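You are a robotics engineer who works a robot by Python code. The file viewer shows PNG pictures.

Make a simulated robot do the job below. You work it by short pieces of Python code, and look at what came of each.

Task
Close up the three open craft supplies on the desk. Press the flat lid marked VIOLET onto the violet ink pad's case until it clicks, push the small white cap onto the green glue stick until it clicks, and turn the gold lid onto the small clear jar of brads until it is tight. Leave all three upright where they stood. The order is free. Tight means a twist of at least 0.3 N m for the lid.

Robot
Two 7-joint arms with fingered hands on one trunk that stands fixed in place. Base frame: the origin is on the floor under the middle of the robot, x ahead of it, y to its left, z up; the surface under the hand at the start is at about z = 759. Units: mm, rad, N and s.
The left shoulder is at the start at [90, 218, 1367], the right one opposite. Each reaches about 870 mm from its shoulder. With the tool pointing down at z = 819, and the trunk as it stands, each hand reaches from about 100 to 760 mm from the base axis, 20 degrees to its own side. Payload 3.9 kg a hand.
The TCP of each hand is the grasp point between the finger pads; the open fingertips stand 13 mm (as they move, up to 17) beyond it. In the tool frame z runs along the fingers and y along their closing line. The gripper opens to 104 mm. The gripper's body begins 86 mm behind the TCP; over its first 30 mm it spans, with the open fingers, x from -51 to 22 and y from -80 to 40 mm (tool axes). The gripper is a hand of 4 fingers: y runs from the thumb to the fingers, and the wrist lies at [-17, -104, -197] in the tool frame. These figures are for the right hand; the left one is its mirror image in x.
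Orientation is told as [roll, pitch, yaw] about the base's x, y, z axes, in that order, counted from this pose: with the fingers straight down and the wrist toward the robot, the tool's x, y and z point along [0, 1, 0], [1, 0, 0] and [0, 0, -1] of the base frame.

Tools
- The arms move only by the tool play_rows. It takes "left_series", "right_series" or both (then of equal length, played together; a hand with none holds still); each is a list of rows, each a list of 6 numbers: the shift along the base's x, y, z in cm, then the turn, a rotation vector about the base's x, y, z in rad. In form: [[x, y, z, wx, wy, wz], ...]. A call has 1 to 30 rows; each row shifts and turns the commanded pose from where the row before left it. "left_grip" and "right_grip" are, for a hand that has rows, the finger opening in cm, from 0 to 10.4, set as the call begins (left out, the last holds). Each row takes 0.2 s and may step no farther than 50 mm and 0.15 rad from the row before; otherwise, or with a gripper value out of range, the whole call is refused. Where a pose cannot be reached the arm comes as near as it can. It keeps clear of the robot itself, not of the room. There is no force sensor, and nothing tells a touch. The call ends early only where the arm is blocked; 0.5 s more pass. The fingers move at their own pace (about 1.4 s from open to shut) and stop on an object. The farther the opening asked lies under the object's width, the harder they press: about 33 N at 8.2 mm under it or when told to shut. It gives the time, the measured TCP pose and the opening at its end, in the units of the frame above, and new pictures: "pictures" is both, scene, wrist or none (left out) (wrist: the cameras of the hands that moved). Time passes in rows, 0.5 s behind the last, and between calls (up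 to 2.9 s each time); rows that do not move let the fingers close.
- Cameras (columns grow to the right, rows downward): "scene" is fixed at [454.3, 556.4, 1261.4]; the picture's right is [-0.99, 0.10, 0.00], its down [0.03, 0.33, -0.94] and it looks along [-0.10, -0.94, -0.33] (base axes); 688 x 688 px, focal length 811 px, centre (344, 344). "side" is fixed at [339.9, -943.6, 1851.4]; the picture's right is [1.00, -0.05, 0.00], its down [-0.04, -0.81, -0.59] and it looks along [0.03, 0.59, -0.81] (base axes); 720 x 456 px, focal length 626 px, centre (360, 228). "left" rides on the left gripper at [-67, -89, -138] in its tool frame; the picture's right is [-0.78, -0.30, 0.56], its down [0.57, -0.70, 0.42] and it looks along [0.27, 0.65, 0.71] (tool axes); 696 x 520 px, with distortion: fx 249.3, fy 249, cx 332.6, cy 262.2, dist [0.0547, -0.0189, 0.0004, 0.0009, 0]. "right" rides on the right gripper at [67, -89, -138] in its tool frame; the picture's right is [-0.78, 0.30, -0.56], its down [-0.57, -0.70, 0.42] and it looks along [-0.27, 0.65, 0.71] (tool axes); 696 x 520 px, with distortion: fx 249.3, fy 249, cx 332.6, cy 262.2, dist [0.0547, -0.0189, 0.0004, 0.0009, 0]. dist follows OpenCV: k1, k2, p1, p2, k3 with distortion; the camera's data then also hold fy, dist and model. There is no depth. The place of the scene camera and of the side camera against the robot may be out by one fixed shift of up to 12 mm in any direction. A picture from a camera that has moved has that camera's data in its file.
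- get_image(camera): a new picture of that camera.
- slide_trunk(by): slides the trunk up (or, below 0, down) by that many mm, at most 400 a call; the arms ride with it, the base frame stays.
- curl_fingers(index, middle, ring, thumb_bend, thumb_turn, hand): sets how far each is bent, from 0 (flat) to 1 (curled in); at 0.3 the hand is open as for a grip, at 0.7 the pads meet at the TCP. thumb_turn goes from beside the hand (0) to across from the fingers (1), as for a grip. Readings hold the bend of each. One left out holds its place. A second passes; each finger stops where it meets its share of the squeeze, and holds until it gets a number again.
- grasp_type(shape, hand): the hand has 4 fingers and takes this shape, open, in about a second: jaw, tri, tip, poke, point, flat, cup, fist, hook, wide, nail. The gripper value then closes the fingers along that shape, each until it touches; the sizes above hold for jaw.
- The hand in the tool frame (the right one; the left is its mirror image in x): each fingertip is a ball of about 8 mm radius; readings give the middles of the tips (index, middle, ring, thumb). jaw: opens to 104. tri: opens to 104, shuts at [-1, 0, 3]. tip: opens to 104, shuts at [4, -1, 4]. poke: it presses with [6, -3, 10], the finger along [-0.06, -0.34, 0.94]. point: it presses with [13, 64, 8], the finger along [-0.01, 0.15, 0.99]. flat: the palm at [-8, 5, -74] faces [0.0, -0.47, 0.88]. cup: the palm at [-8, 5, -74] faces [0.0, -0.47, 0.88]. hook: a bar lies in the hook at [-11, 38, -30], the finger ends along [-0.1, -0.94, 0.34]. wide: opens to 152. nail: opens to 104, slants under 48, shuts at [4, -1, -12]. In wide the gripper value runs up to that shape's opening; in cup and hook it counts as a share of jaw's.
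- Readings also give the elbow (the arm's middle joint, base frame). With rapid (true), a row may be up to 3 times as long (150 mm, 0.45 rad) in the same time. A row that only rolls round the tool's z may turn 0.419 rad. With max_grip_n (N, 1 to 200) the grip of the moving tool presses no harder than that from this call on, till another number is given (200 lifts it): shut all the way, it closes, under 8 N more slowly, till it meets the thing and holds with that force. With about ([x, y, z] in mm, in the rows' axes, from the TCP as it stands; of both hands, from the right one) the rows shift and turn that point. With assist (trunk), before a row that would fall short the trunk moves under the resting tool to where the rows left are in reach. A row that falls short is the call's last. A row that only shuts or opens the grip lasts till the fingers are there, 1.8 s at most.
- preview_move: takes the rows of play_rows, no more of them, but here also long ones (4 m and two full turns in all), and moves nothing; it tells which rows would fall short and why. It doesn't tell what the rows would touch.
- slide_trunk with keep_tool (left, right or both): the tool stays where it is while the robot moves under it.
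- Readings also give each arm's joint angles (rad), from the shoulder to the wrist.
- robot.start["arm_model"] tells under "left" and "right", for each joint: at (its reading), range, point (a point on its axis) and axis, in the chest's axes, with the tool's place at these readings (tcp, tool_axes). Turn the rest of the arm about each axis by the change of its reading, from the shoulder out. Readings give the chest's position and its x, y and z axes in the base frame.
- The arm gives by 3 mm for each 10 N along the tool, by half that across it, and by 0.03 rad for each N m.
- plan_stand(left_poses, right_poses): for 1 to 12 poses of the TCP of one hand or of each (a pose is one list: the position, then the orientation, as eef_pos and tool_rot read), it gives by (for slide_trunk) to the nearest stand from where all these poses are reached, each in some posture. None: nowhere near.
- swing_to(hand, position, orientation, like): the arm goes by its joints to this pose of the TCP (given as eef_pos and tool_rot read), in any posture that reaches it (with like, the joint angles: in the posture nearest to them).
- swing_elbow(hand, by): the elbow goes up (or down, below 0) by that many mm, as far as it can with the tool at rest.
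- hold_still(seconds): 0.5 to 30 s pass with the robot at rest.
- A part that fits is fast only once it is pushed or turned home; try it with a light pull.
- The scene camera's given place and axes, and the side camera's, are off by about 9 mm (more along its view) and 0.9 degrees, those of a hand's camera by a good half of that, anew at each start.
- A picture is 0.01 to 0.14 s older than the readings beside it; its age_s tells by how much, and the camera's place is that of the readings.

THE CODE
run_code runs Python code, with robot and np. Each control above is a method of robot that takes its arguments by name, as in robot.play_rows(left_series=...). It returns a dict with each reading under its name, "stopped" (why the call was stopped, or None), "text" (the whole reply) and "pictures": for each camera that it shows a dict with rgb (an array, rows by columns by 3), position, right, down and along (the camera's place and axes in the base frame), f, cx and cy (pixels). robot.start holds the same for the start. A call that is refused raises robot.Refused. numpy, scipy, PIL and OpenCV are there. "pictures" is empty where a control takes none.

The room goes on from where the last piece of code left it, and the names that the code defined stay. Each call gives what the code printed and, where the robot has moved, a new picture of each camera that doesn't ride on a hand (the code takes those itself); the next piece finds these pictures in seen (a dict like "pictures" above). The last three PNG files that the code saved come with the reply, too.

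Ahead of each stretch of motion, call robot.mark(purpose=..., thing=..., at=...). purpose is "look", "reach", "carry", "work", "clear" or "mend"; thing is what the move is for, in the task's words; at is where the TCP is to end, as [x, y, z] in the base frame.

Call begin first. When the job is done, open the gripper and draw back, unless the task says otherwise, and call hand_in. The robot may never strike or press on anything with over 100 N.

Request:
begin()

```text
The code runs in /workdir/runs/start0.
time: 0.0
left_eef_pos: [604.3, -49.6, 1109.5]
left_tool_rot: [0.0, 0.0, -0.001]
left_finger_gap: 103.8
left_shape: jaw
left_bend: [0.3, 0.3, 0.3, 0.3, 0.98]
left_fingertips: [[-12.0, 59.2, 3.0], [10.8, 60.0, 3.9], [34.7, 60.6, -0.4], [0.2, -60.3, 0.9]]
left_joint angles: [1.353, 0.579, -1.178, 1.461, -2.286, 1.332, -1.953]
left_elbow: [370.7, 282.3, 1333.6]
right_eef_pos: [326.1, -348.8, 979.4]
right_tool_rot: [0.0, 0.001, 0.002]
right_finger_gap: 103.8
right_shape: jaw
right_bend: [0.3, 0.3, 0.3, 0.3, 0.98]
right_fingertips: [[11.7, 59.5, 2.3], [-11.2, 60.4, 4.0], [-35.5, 59.3, -0.1], [-0.6, -61.0, 1.3]]
right_joint angles: [-0.848, 0.679, 0.052, 2.496, 0.374, -0.92, 0.342]
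right_elbow: [-125.5, -382.8, 1199.6]
trunk travel left (down, up): [-805.0, 135.0]
chest position: [0.7, -0.0, 1351.2]
chest axes: [[1.0, 0.0002, -0.0001], [-0.0002, 1.0, 0.0001], [0.0001, -0.0001, 1.0]]
at 0 s; pictures: scene, side
```

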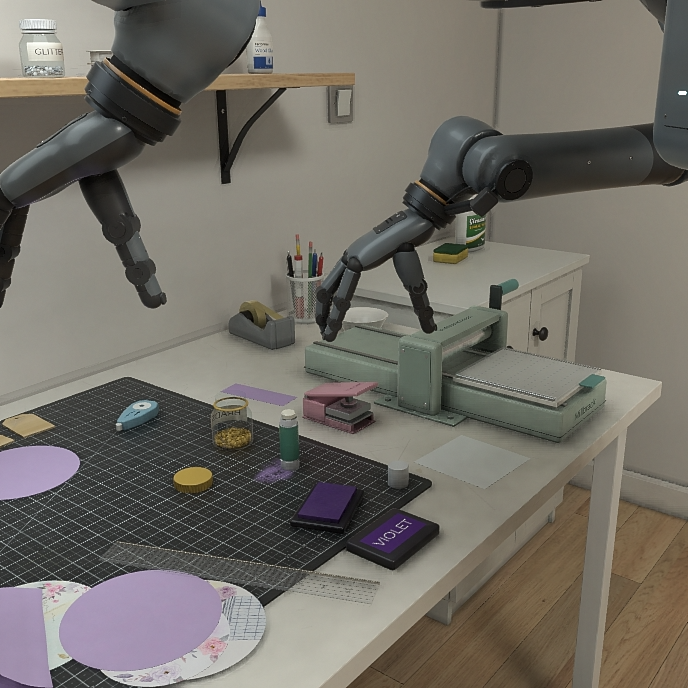

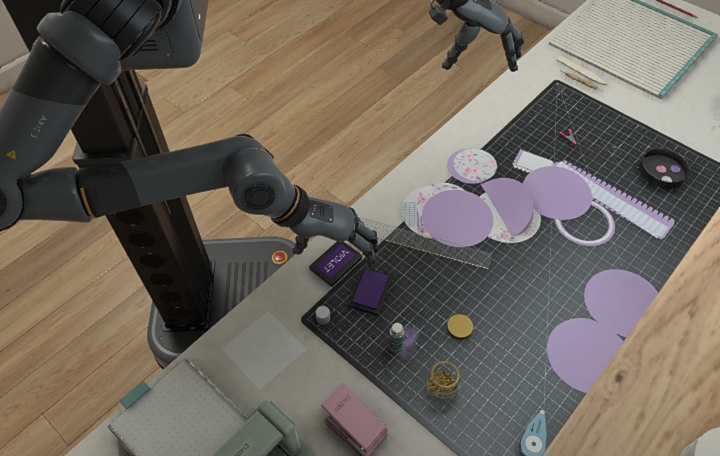

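```python
from PIL import Image
import json, cv2
print(robot.start.keys())
for k,v in robot.start.items():
    if k not in('pictures','text'): print(k, v)
P0=robot.start['pictures']
for k,v in P0.items():
    print(k,{a:b for a,b in v.items() if a!='rgb'})
def crop(rgb,box,s,name):
    im=Image.fromarray(rgb).crop(box); im=im.resize((int(im.width*s),int(im.height*s)),Image.BICUBIC); im.save(name)
crop(P0['scene']['rgb'],(150,370,470,590),4,'a.png')
crop(P0['side']['rgb'],(280,220,500,420),5,'b.png')
```

```text
dict_keys(['stopped', 'text', 'time', 'left_eef_pos', 'left_tool_rot', 'left_finger_gap', 'left_shape', 'left_bend', 'left_fingertips', 'left_joint angles', 'left_elbow', 'right_eef_pos', 'right_tool_rot', 'right_finger_gap', 'right_shape', 'right_bend', 'right_fingertips', 'right_joint angles', 'right_elbow', 'trunk travel left (down, up)', 'chest position', 'chest axes', 'pictures', 'arm_model'])
stopped None
time 0.0
left_eef_pos [604.3, -49.6, 1109.5]
left_tool_rot [0.0, 0.0, -0.001]
left_finger_gap 103.8
left_shape jaw
left_bend [0.3, 0.3, 0.3, 0.3, 0.98]
left_fingertips [[-12.0, 59.2, 3.0], [10.8, 60.0, 3.9], [34.7, 60.6, -0.4], [0.2, -60.3, 0.9]]
left_joint angles [1.353, 0.579, -1.178, 1.461, -2.286, 1.332, -1.953]
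left_elbow [370.7, 282.3, 1333.6]
right_eef_pos [326.1, -348.8, 979.4]
right_tool_rot [0.0, 0.001, 0.002]
right_finger_gap 103.8
right_shape jaw
right_bend [0.3, 0.3, 0.3, 0.3, 0.98]
right_fingertips [[11.7, 59.5, 2.3], [-11.2, 60.4, 4.0], [-35.5, 59.3, -0.1], [-0.6, -61.0, 1.3]]
right_joint angles [-0.848, 0.679, 0.052, 2.496, 0.374, -0.92, 0.342]
right_elbow [-125.5, -382.8, 1199.6]
trunk travel left (down, up) [-805.0, 135.0]
chest position [0.7, -0.0, 1351.2]
chest axes [[1.0, 0.0002, -0.0001], [-0.0002, 1.0, 0.0001], [0.0001, -0.0001, 1.0]]
arm_model {'left': {'at': [1.35193, 0.5798, -1.1781, 1.46154, -2.28568, 1.33099, -1.95302], 'range': [[-1.15192, 2.96706], [-0.40143, 2.56563], [-2.56563, 2.56563], [0.03491, 2.51327], [-2.86234, 2.86234], [-2.00713, 2.00713], [-3.00197, 3.00197]], 'point': [[69.8, 153.7, 0.1], [89.9, 218.4, 15.4], [171.3, 246.7, 5.2], [371.1, 284.5, -17.4], [444.9, 198.9, -17.9], [499.6, -33.0, -45.6], [532.7, -33.0, -89.5]], 'axis': [[0.0, -0.9554, -0.2954], [0.217, -0.2884, 0.9326], [-0.9382, -0.3255, 0.1176], [-0.0973, -0.0781, -0.9922], [-0.4324, 0.9012, -0.0286], [0.7408, 0.3731, 0.5586], [-0.6021, -0.0001, 0.7984]], 'slides': [False, False, False, False, False, False, False], 'tcp': [604.1, -49.7, -242.1], 'tool_axes': [[-0.0002, 1.0, 0.0], [1.0, 0.0002, 0.0003], [0.0003, 0.0, -1.0]]}, 'right': {'at': [-0.84806, 0.67876, 0.05306, 2.49565, 0.3735, -0.92014, 0.34226], 'range': [[-1.15192, 2.96706], [-0.40143, 2.56563], [-2.56563, 2.56563], [0.03491, 2.51327], [-2.86234, 2.86234], [-2.00713, 2.00713], [-3.00197, 3.00197]], 'point': [[69.8, -153.4, 0.1], [54.4, -220.9, 6.7], [-6.0, -267.3, -34.7], [-127.0, -383.4, -151.9], [-18.4, -370.1, -180.5], [221.3, -366.0, -175.6], [254.4, -365.9, -219.5]], 'axis': [[0.0, -0.9553, 0.2956], [-0.6615, 0.2217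, 0.7164], [-0.6968, -0.535, -0.4778], [0.2419, -0.8024, 0.5456], [0.9629, 0.2679, -0.0328], [0.2689, -0.9416, 0.2024], [0.6018, 0.0002, -0.7987]], 'slides': [False, False, False, False, False, False, False], 'tcp': [325.8, -349.2, -372.2], 'tool_axes': [[-0.001, 1.0, -0.0005], [1.0, 0.001, -0.0001], [-0.0001, -0.0005, -1.0]]}}
scene {'position': array([ 454.3,  556.4, 1261.4]), 'right': array([-0.9947,  0.1029,  0.    ]), 'down': array([ 0.0338,  0.327 , -0.9444]), 'along': array([-0.0972, -0.9394, -0.3287]), 'f': 810.9, 'cx': 344.0, 'cy': 344.0, 'age_s': 0.017}
right {'position': array([ 238. , -282. , 1117.6]), 'right': array([ 0.2984, -0.7748,  0.5574]), 'down': array([-0.7008, -0.5743, -0.4231]), 'along': array([ 0.6479, -0.2645, -0.7143]), 'f': 249.3, 'cx': 332.6, 'cy': 262.2, 'fy': 249.0, 'dist': array([ 0.0547, -0.0189,  0.0004,  0.0009,  0.    ]), 'model': 'radial', 'age_s': 0.023}
left {'position': array([ 514.2, -117.3, 1247. ]), 'right': array([-0.2967, -0.7759, -0.5568]), 'down': array([-0.7012,  0.5727, -0.4246]), 'along': array([ 0.6484,  0.2644, -0.7139]), 'f': 249.3, 'cx': 332.6, 'cy': 262.2, 'fy': 249.0, 'dist': array([ 0.0547, -0.0189,  0.0004,  0.0009,  0.    ]), 'model': 'radial', 'age_s': 0.023}
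side {'position': array([ 339.9, -943.6, 1851.4]), 'right': array([ 0.9989, -0.0467,  0.    ]), 'down': array([-0.0378, -0.8087, -0.5871]), 'along': array([ 0.0274,  0.5864, -0.8095]), 'f': 626.4, 'cx': 360.0, 'cy': 228.0, 'age_s': 0.046}
at 0 s; pictures: a.png, b.png
```

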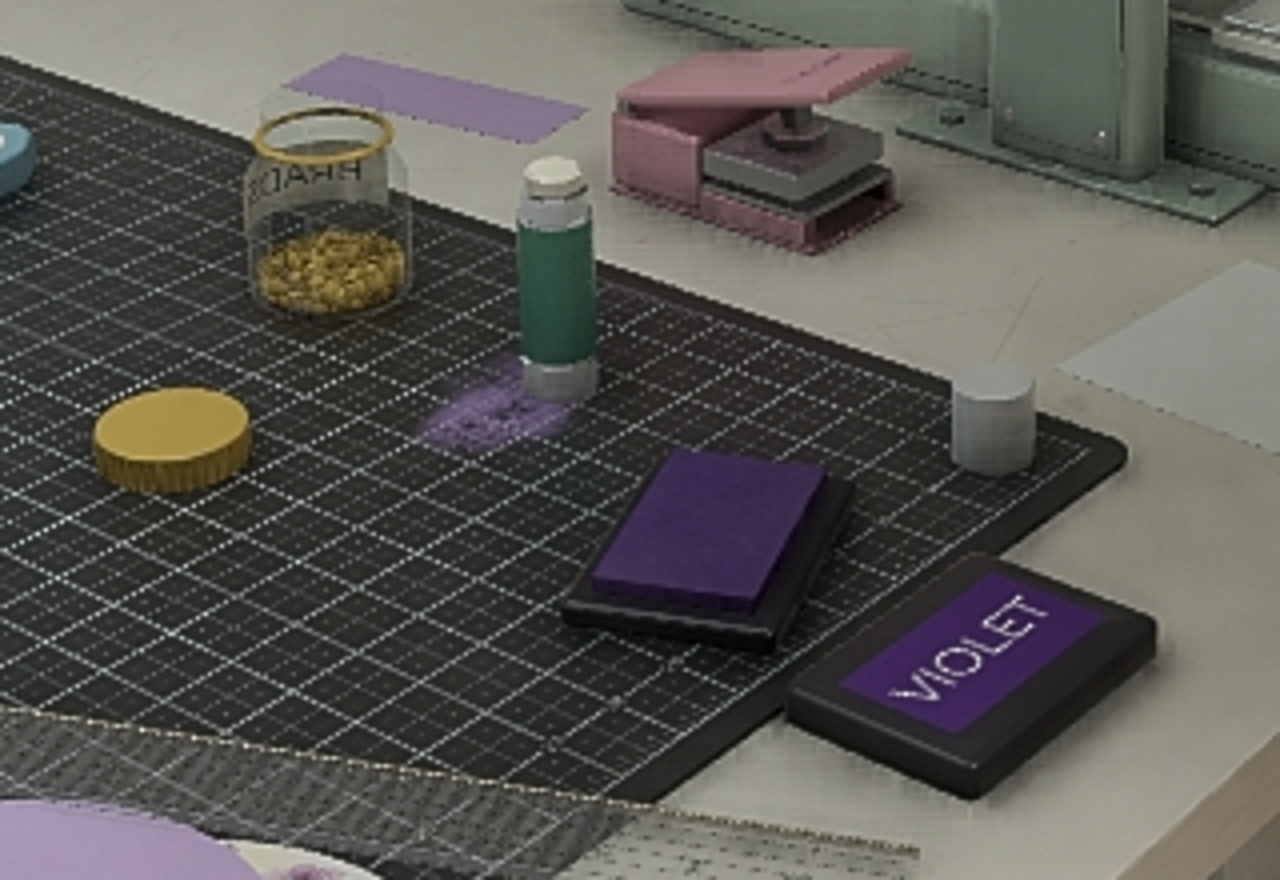

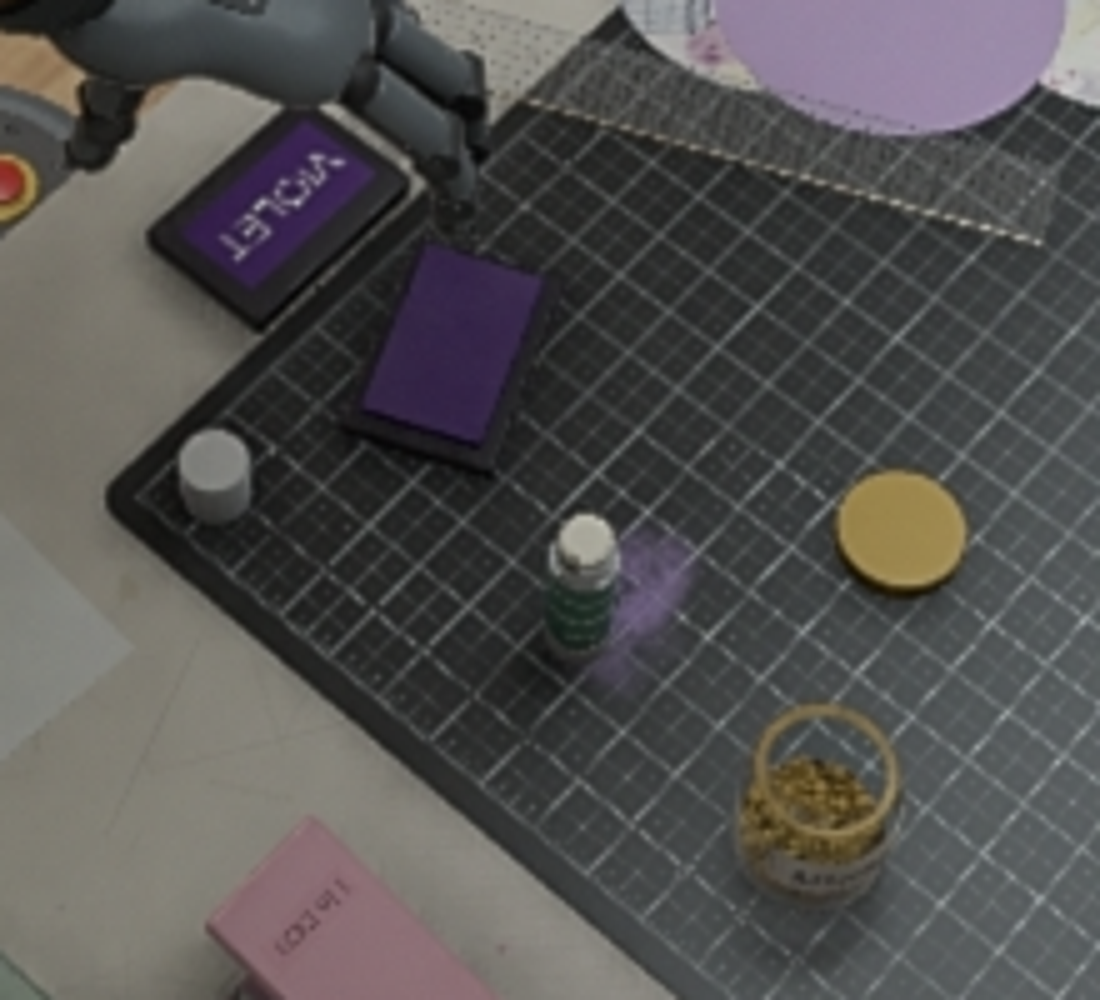

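```python
crop(P0['right']['rgb'],(0,0,696,520),2,'a.png')
crop(P0['left']['rgb'],(0,0,696,520),2,'b.png')
def ray(c,u,v):
    if 'dist' in c:
        K=np.array([[c['f'],0,c['cx']],[0,c['fy'],c['cy']],[0,0,1.]])
        p=cv2.undistortPoints(np.array([[[u,v]]],float),K,np.array(c['dist'],float))[0,0]
        x,y=p
    else:
        x=(u-c['cx'])/c['f']; y=(v-c['cy'])/c['f']
    d=np.array(c['right'])*x+np.array(c['down'])*y+np.array(c['along'])
    return np.array(c['position'],float),d/np.linalg.norm(d)
def onz(c,u,v,z):
    o,d=ray(c,u,v); return o+d*(z-o[2])/d[2]
def proj(c,P):
    P=np.atleast_2d(np.array(P,float))-np.array(c['position'])
    X=np.stack([P@c['right'],P@c['down'],P@c['along']],1)
    x=X[:,0]/X[:,2]; y=X[:,1]/X[:,2]
    if 'dist' in c:
        k1,k2,p1,p2,k3=c['dist']; r2=x*x+y*y; s=1+k1*r2+k2*r2**2+k3*r2**3
        x,y=x*s+2*p1*x*y+p2*(r2+2*x*x), y*s+p1*(r2+2*y*y)+2*p2*x*y
    return np.stack([c['cx']+c['f']*x,c['cy']+c.get('fy',c['f'])*y],1)
def tri(obs):
    A=np.zeros((3,3));b=np.zeros(3);R=[]
    for c,u,v in obs:
        o,d=ray(c,u,v); M=np.eye(3)-np.outer(d,d); A+=M;b+=M@o;R.append((o,M))
    p=np.linalg.solve(A,b)
    return p,[round(float(np.linalg.norm(M@(p-o))),1) for o,M in R]
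np.set_printoptions(precision=2,suppress=True,linewidth=150)
sc=P0['scene'];sd=P0['side']
pts={'gold top':((172,424),(901,527)),'glue top':((552,170),(587,537)),'cap top':((993,383),(214,457)),'jar ring':((324,137),(826,770)),
'pad c1':((671,450),(482,444)),'pad c2':((828,466),(361,408)),'pad c3':((754,598),(427,242)),'pad c4':((592,581),(548,277))}
for k,(a,b) in pts.items():
    print(k,tri([(sc,150+a[0]/4-.5,370+a[1]/4-.5),(sd,280+b[0]/5-.5,220+b[1]/5-.5)]))
```

```text
gold top (array([ 556.04, -392.32,  757.23]), [3.2, 3.2])
glue top (array([ 429.34, -425.28,  825.91]), [1.8, 1.8])
cap top (array([ 292.42, -358.25,  774.95]), [1.7, 1.7])
jar ring (array([ 507.61, -509.78,  805.02]), [2.3, 2.3])
pad c1 (array([ 396.66, -350.19,  761.38]), [2.3, 2.3])
pad c2 (array([ 349.35, -332.43,  762.71]), [2.7, 2.7])
pad c3 (array([ 379.59, -256.76,  763.54]), [2.5, 2.5])
pad c4 (array([ 426.75, -274.67,  761.46]), [3.8, 3.8])
at 0 s; pictures: a.png, b.png
```

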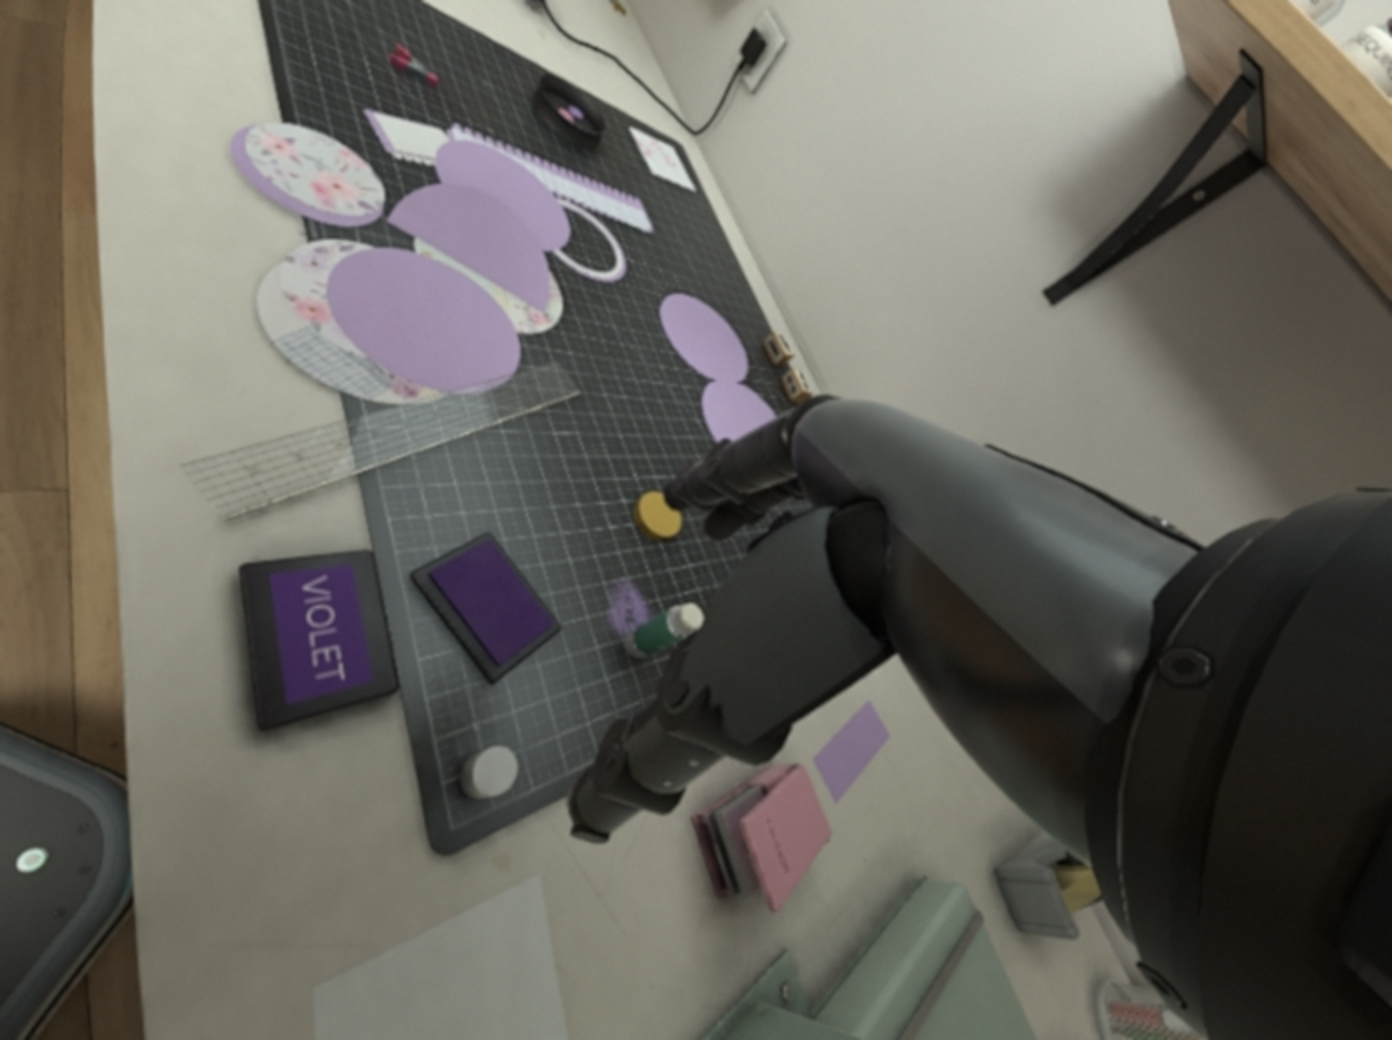

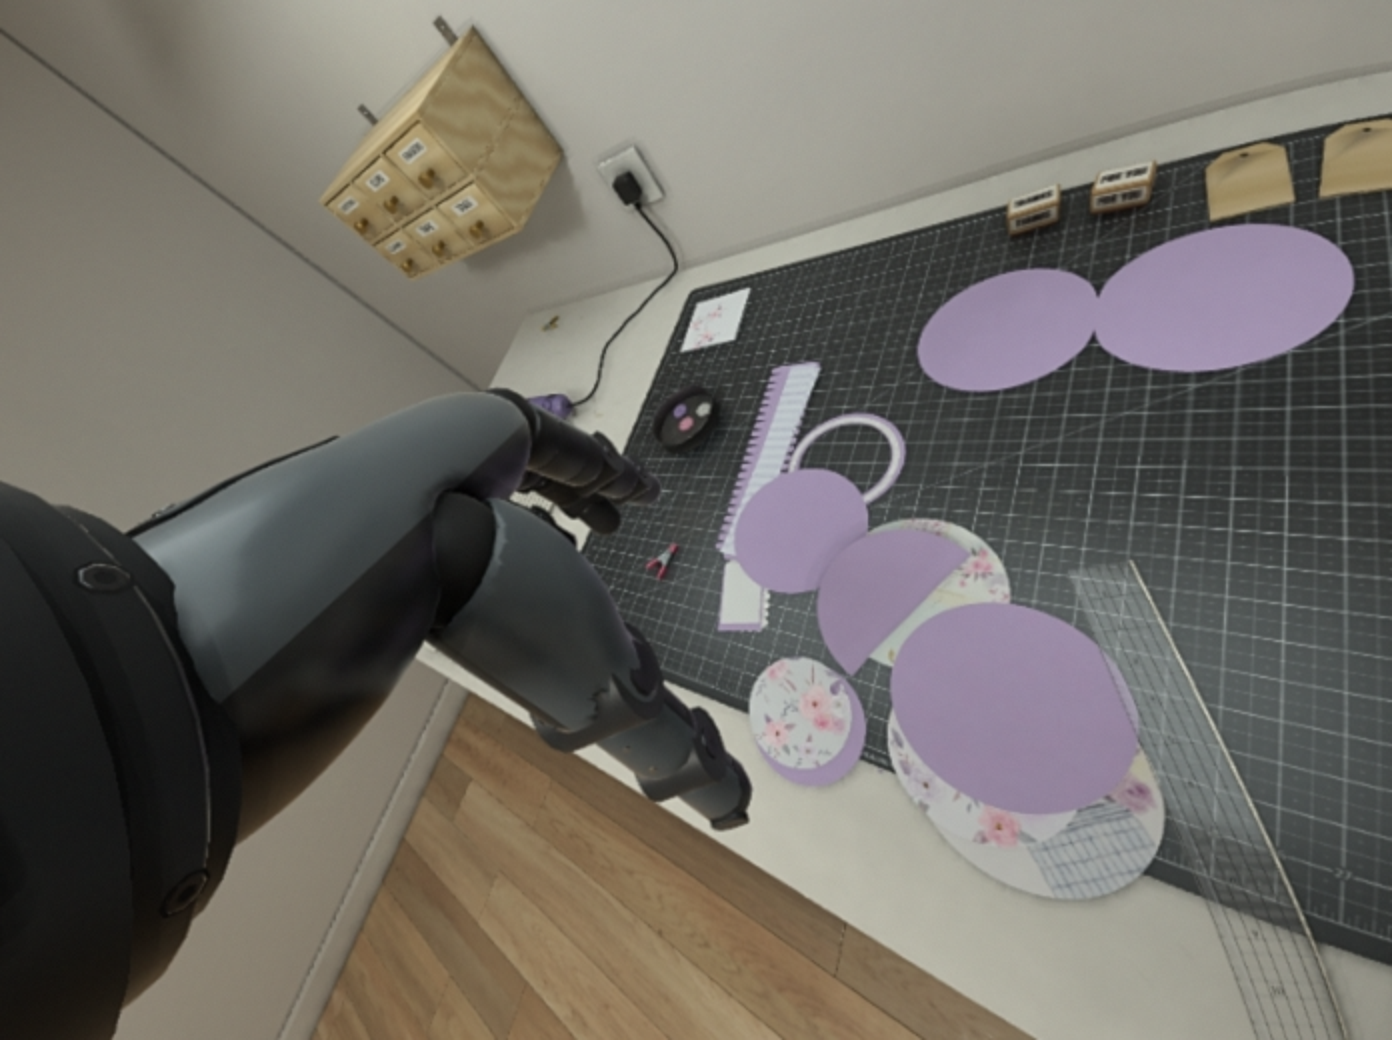

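```python
def rect(c,x0,x1,y0,y1,z,res):
    xs=np.arange(x0,x1,res); ys=np.arange(y1,y0,-res)
    X,Y=np.meshgrid(xs,ys)
    uv=proj(c,np.stack([X.ravel(),Y.ravel(),np.full(X.size,z)],1)).astype(np.float32)
    return cv2.remap(c['rgb'],uv[:,0].reshape(X.shape),uv[:,1].reshape(X.shape),cv2.INTER_CUBIC)
for n,k in zip('abc',['scene','side','right']):
    Image.fromarray(rect(P0[k],200,750,-600,-50,759,0.5)).save(n+'.png')
```

```text
at 0 s; pictures: a.png, b.png, c.png
```

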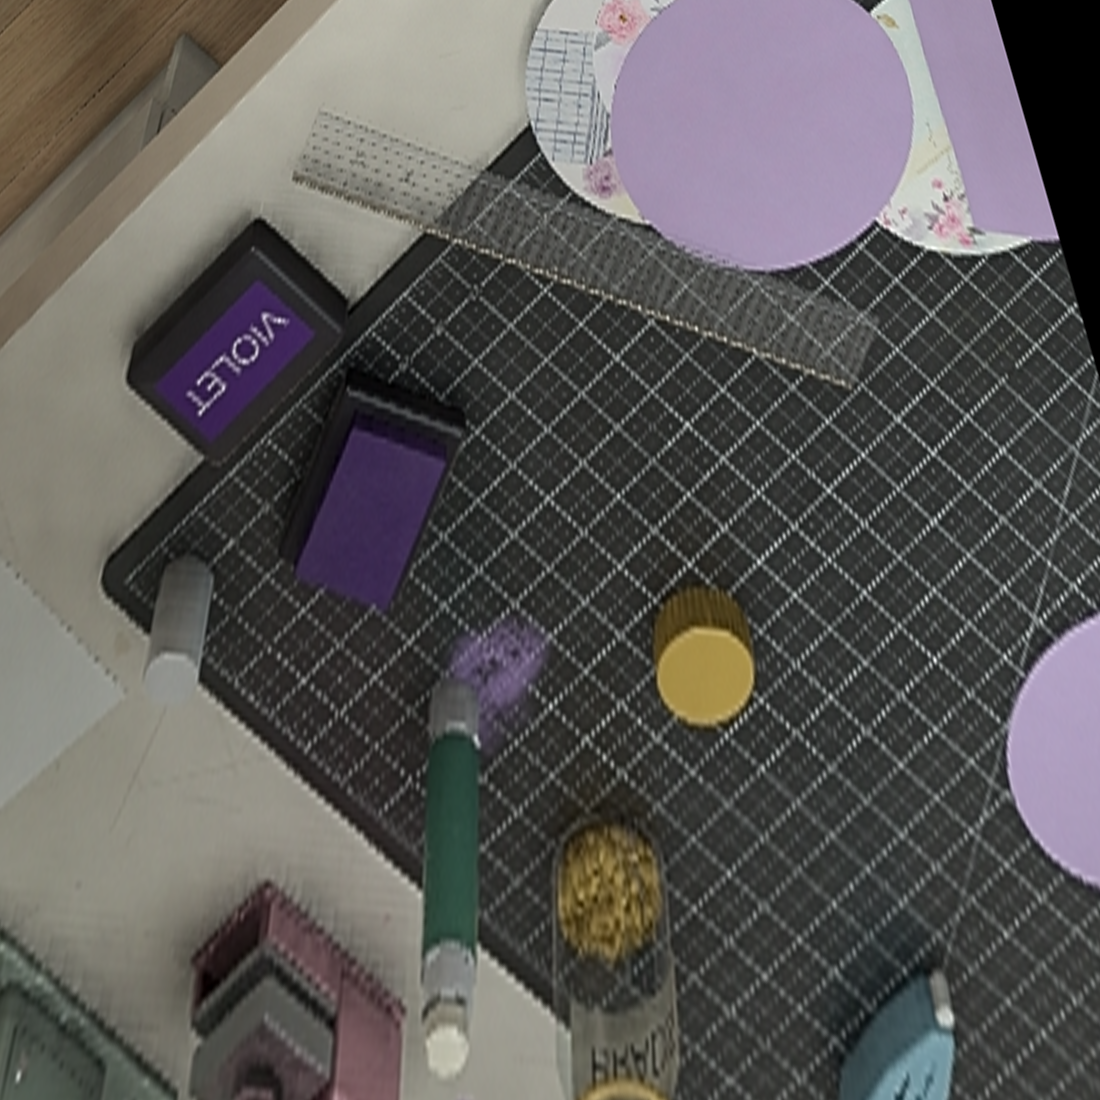

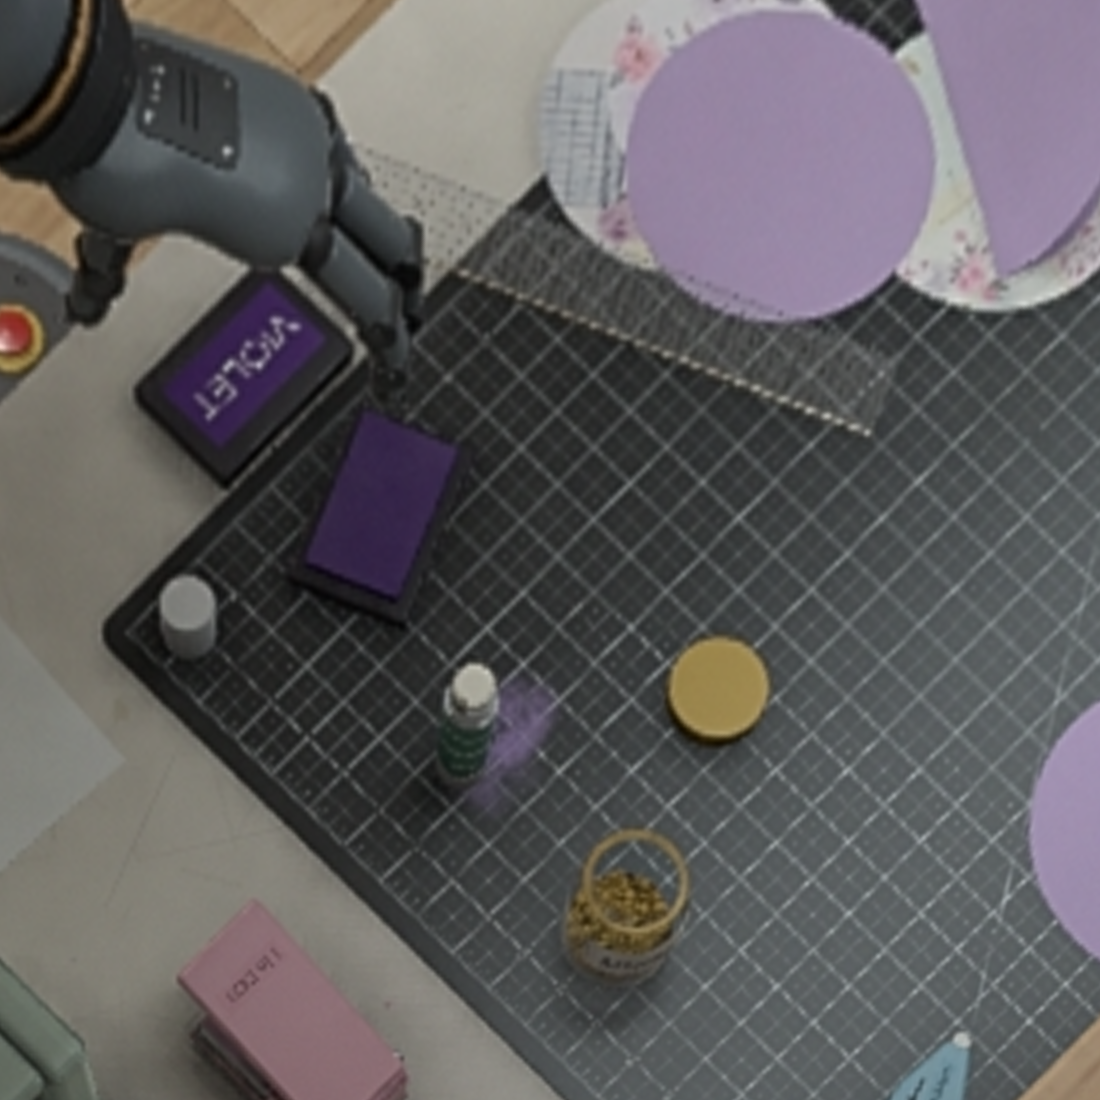

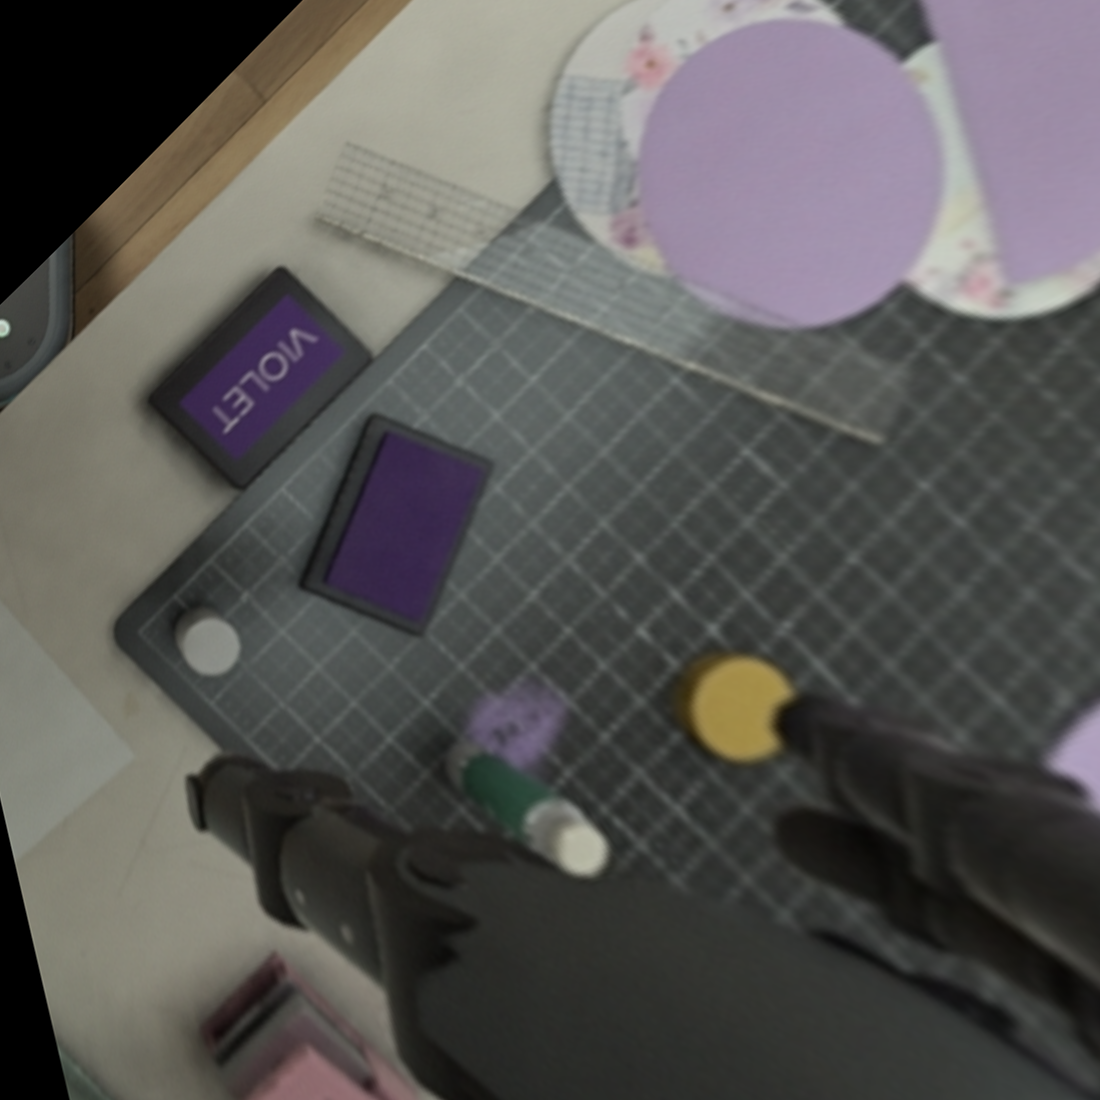

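```python
from scipy.optimize import least_squares
from scipy.spatial.transform import Rotation as Rot
from scipy.ndimage import map_coordinates
def adj(c,p):
    # p: shift (cam axes, mm), rotation vector (cam axes)
    R=np.stack([c['right'],c['down'],c['along']],1); U,_,Vt=np.linalg.svd(R); R=U@Vt
    R2=R@Rot.from_rotvec(p[3:6]).as_matrix()
    d=dict(c); d['position']=np.array(c['position'])+R@np.array(p[:3]); d['right'],d['down'],d['along']=R2.T
    return d
def r2w(u,v): return np.array([200+u*.5,-50-v*.5,759])
cor=[{'scene':(101,580),'side':(102,635),'right':(114,633)},{'scene':(853,386),'side':(871,433),'right':(882,441)},
{'scene':(293,177),'right':(318,219)},{'scene':(124,693),'side':(123,762),'right':(133,757)},{'scene':(622,18),'side':(636,58),'right':(651,64)},
{'scene':(950,222),'side':(976,276),'right':(981,287)},{'scene':(527,127),'side':(541,180),'right':(555,181)},{'scene':(497,668),'side':(505,722),'right':(515,725)}]
obs=[{k:proj(P0[k],r2w(*v))[0] for k,v in c.items()} for c in cor[:7]]
names=['scene','side','right']
sig={'scene':[7,7,10,.01,.01,.01],'side':[7,7,10,.01,.01,.01],'right':[3,3,3,.005,.005,.005]}
def f(x):
    r=[]
    cams={k:adj(P0[k],x[6*i:6*i+6]) for i,k in enumerate(names)}
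    for i,k in enumerate(names): r+=list(x[6*i:6*i+6]/sig[k])
    z=x[18]; r.append((z-759)/5)
    for j,o in enumerate(obs):
        P=[x[19+2*j],x[20+2*j],z]
        for k,uv in o.items(): r+=list((proj(cams[k],P)[0]-uv)/0.7)
    return np.array(r)
x0=np.r_[np.zeros(18),759,np.concatenate([r2w(*c['right'])[:2] for c in cor[:7]])]
s=least_squares(f,x0,x_scale='jac'); print(s.x[:19],s.cost)
C1={k:adj(P0[k],s.x[6*i:6*i+6]) for i,k in enumerate(names)}; zt=s.x[18]
print(s.x[19:].reshape(-1,2))
def matfr(m):
    th=m[3]; return np.array(m[:3]),np.array([np.cos(th),np.sin(th),0]),np.array([np.sin(th),-np.cos(th),0])
def rectm(c,m,a0,a1,b0,b1,res,dz=0):
    o,ea,eb=matfr(m)
    A,B=np.meshgrid(np.arange(a0,a1,res),np.arange(b0,b1,res))
    P=o+A.reshape(-1,1)*ea+B.reshape(-1,1)*eb+[0,0,dz]
    uv=proj(c,P).astype(np.float32)
    return cv2.remap(c['rgb'],uv[:,0].reshape(A.shape),uv[:,1].reshape(A.shape),cv2.INTER_CUBIC)
m0=[268,-363,zt,np.radians(45)]
for n,k in zip('abc',names):
    Image.fromarray(rectm(C1[k],m0,-30,470,-30,420,0.4)).save(n+'.png')
```

```text
[-12.6   -4.01   1.     0.01   0.     0.01   2.61   0.59   3.92   0.     0.     0.    -1.18   1.66  -1.91   0.    -0.    -0.   758.12] 14.176497455293196
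[[ 255.27 -366.02]
 [ 639.75 -268.16]
 [ 355.39 -158.34]
 [ 265.46 -428.08]
 [ 522.87  -78.91]
 [ 690.87 -188.01]
 [ 474.66 -137.09]]
at 0 s; pictures: a.png, b.png, c.png
```

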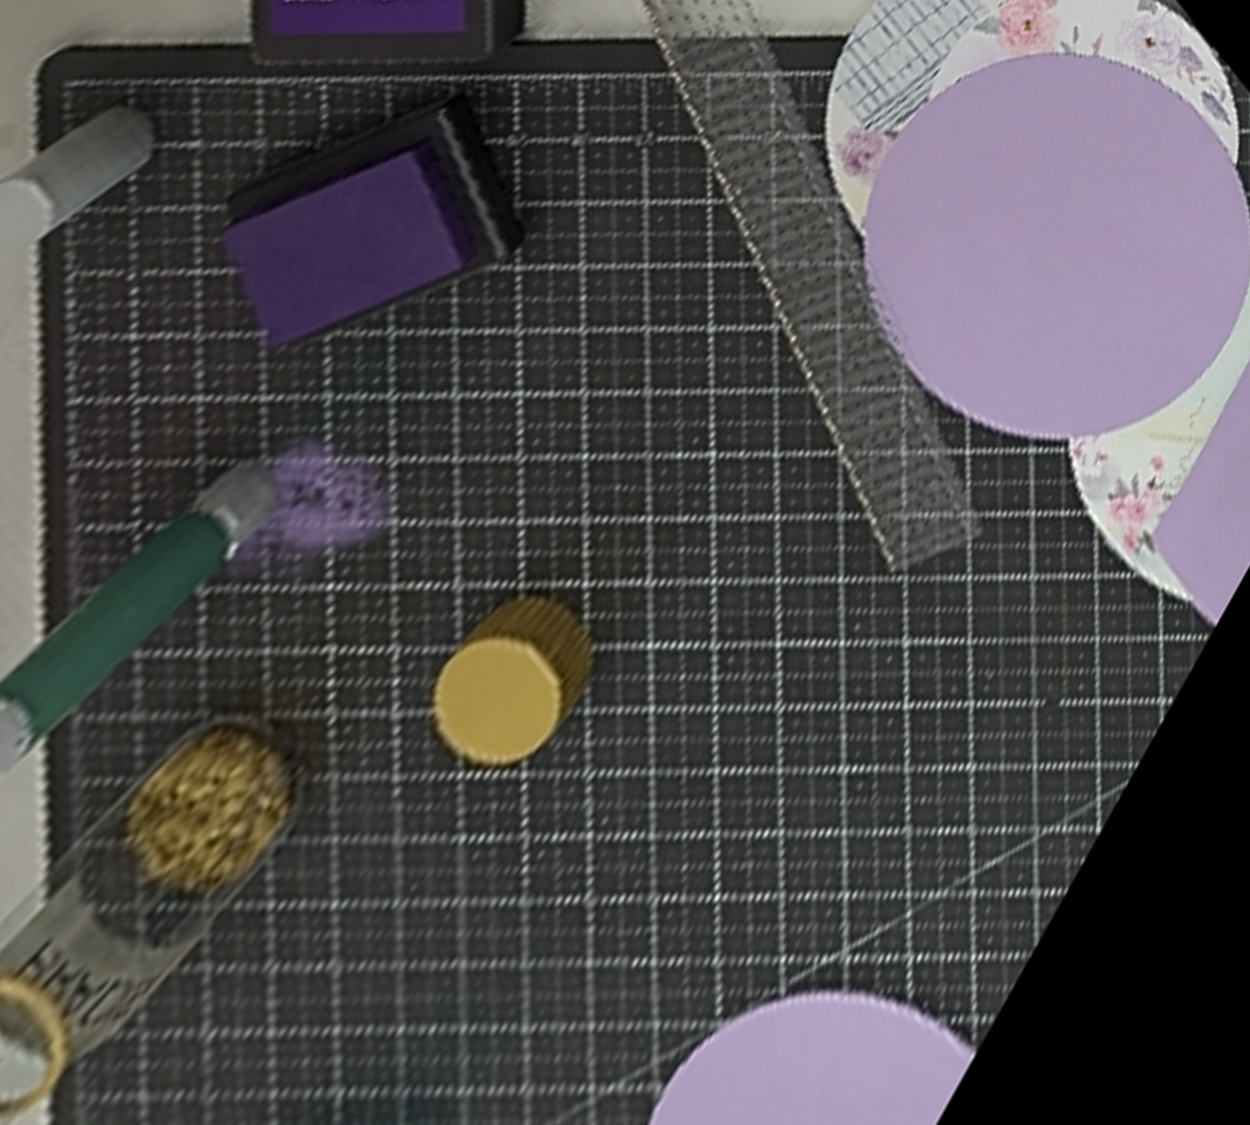

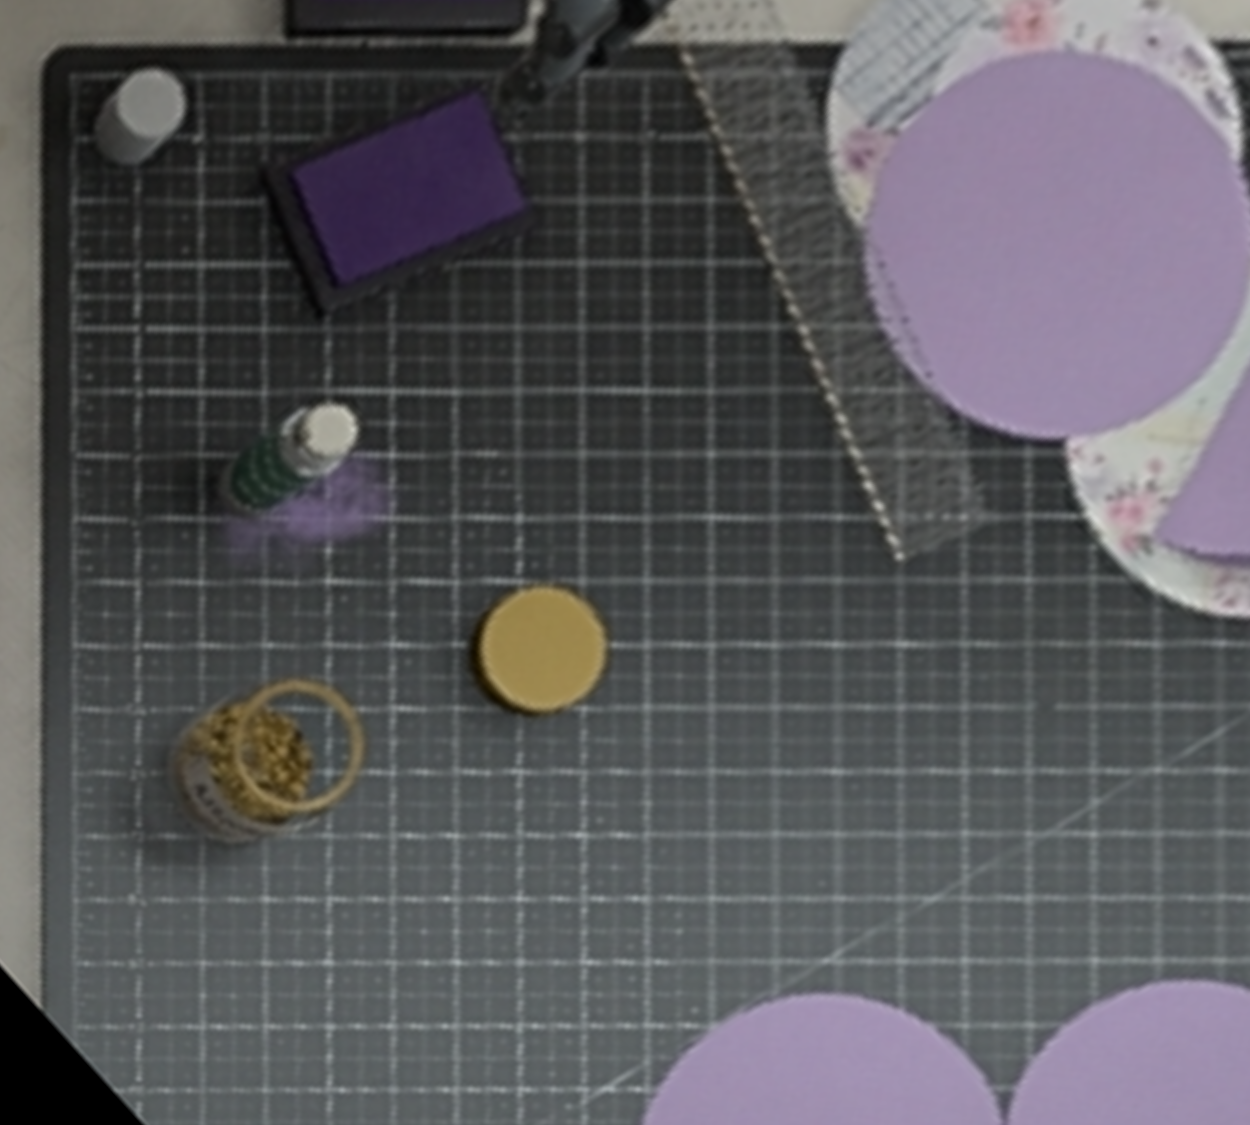

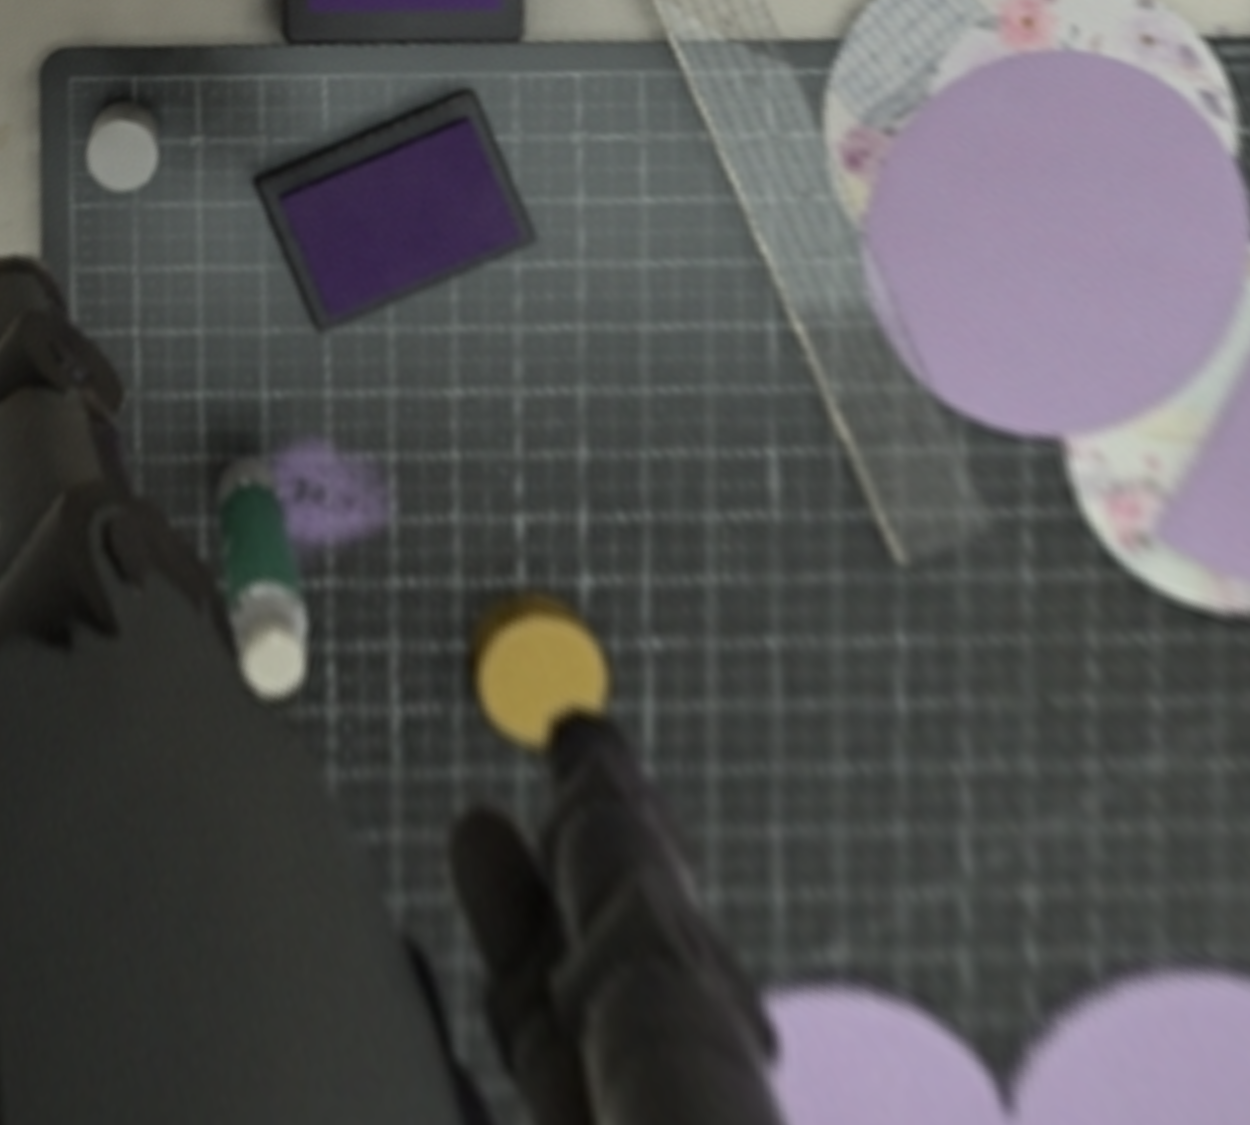

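```python
from scipy.ndimage import gaussian_filter1d
S=25.4
def mat2w(m,ab,h=0):
    o,ea,eb=matfr(m); ab=np.atleast_2d(ab)
    return o+ab[:,:1]*ea+ab[:,1:2]*eb+np.array([0,0,1.])*np.reshape(h,(-1,1))
def gridobs(c,m,rng=4.0,na=35,nb=23,minres=0.28):
    rgb=c['rgb'].astype(float); g=rgb.mean(2); H,W=g.shape; sat=rgb.max(2)-rgb.min(2)
    out=[]; ts=np.arange(-rng-2,rng+2.01,0.25); ls=np.linspace(3,S-3,14)
    for ax in (0,1):
        for i in range((na if ax==0 else nb)+1):
            for j in range(nb if ax==0 else na):
                cen=np.array([i*S,(j+.5)*S]); n=np.array([1.,0]); t=np.array([0,1.])
                if ax==1: cen=cen[::-1]; n,t=t,n
                Pc=mat2w(m,np.array([cen,cen+n,cen+t]))
                v=Pc[0]-c['position']
                if v@c['along']<0.45*np.linalg.norm(v): continue
                q=proj(c,Pc)
                if not(6<q[0,0]<W-7 and 6<q[0,1]<H-7): continue
                tt=q[2]-q[0]; tt/=np.linalg.norm(tt); nn=np.array([-tt[1],tt[0]]); res=abs((q[1]-q[0])@nn)
                if res<minres: continue
                ab=cen+ts[:,None,None]*n+(ls-S/2)[None,:,None]*t
                uv=proj(c,mat2w(m,ab.reshape(-1,2)))
                I=map_coordinates(g,[uv[:,1],uv[:,0]],order=1).reshape(len(ts),len(ls))
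                Sa=map_coordinates(sat,[uv[:,1],uv[:,0]],order=1)
                if Sa.max()>28 or np.median(I)>135: continue
                pr=gaussian_filter1d(I.mean(1),max(1.2,0.5/res/0.25),mode='nearest')
                k=8+np.argmax(pr[8:-8])
                if k<=8 or k>=len(ts)-9: continue
                lo=pr[:k].min(); hi=pr[k:].min()
                con=pr[k]-max(lo,hi)
                if con<4 or abs(lo-hi)>0.6*con+2: continue
                if (I[k]>np.median(I,0)).mean()<0.8: continue
                d=ts[k]+0.25*0.5*(pr[k-1]-pr[k+1])/(pr[k-1]-2*pr[k]+pr[k+1])
                u=proj(c,mat2w(m,cen+d*n))[0]
                out.append([*cen,*u,*nn])
    return np.array(out)
def gres(c,m,o):
    return ((proj(c,mat2w(m,o[:,:2]))-o[:,2:4])*o[:,4:6]).sum(1)
def fitcam(c,m,rngs=(5,3,2.5),**kw):
    for rng in rngs:
        o=gridobs(c,m,rng,**kw)
        s=least_squares(lambda p:gres(adj(c,p),m,o),np.zeros(6),loss='cauchy',f_scale=0.3,x_scale=[1,1,1,.002,.002,.002])
        c=adj(c,s.x); r=gres(c,m,o)
    o=o[abs(r)<0.8]
    print(len(r),len(o),'rms',np.sqrt(np.mean(gres(c,m,o)**2)).round(3))
    return c,o
m0=[267,-362,758.1,np.radians(45.2)]
G={};C2={}
C1['left']=P0['left']
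for k in names+['left']:
    C2[k],G[k]=fitcam(C1[k],m0,rngs=(6,4,3,2.5))
    print(k,C2[k]['position'],P0[k]['position'])
    im=P0[k]['rgb'].copy()
    for o in G[k]: cv2.circle(im,(int(o[2]),int(o[3])),1,(255,0,0),-1)
    Image.fromarray(im).save(k+'.png')
```

```text
441 441 rms 0.066
scene [ 466.2   552.8  1265.06] [ 454.3  556.4 1261.4]
769 769 rms 0.092
side [ 346.42 -938.17 1849.77] [ 339.9 -943.6 1851.4]
281 281 rms 0.12
right [ 234.29 -277.93 1117.59] [ 238.  -282.  1117.6]
309 309 rms 0.151
left [ 519.4  -121.22 1246.35] [ 514.2 -117.3 1247. ]
at 0 s; pictures: side.png, right.png, left.png
```

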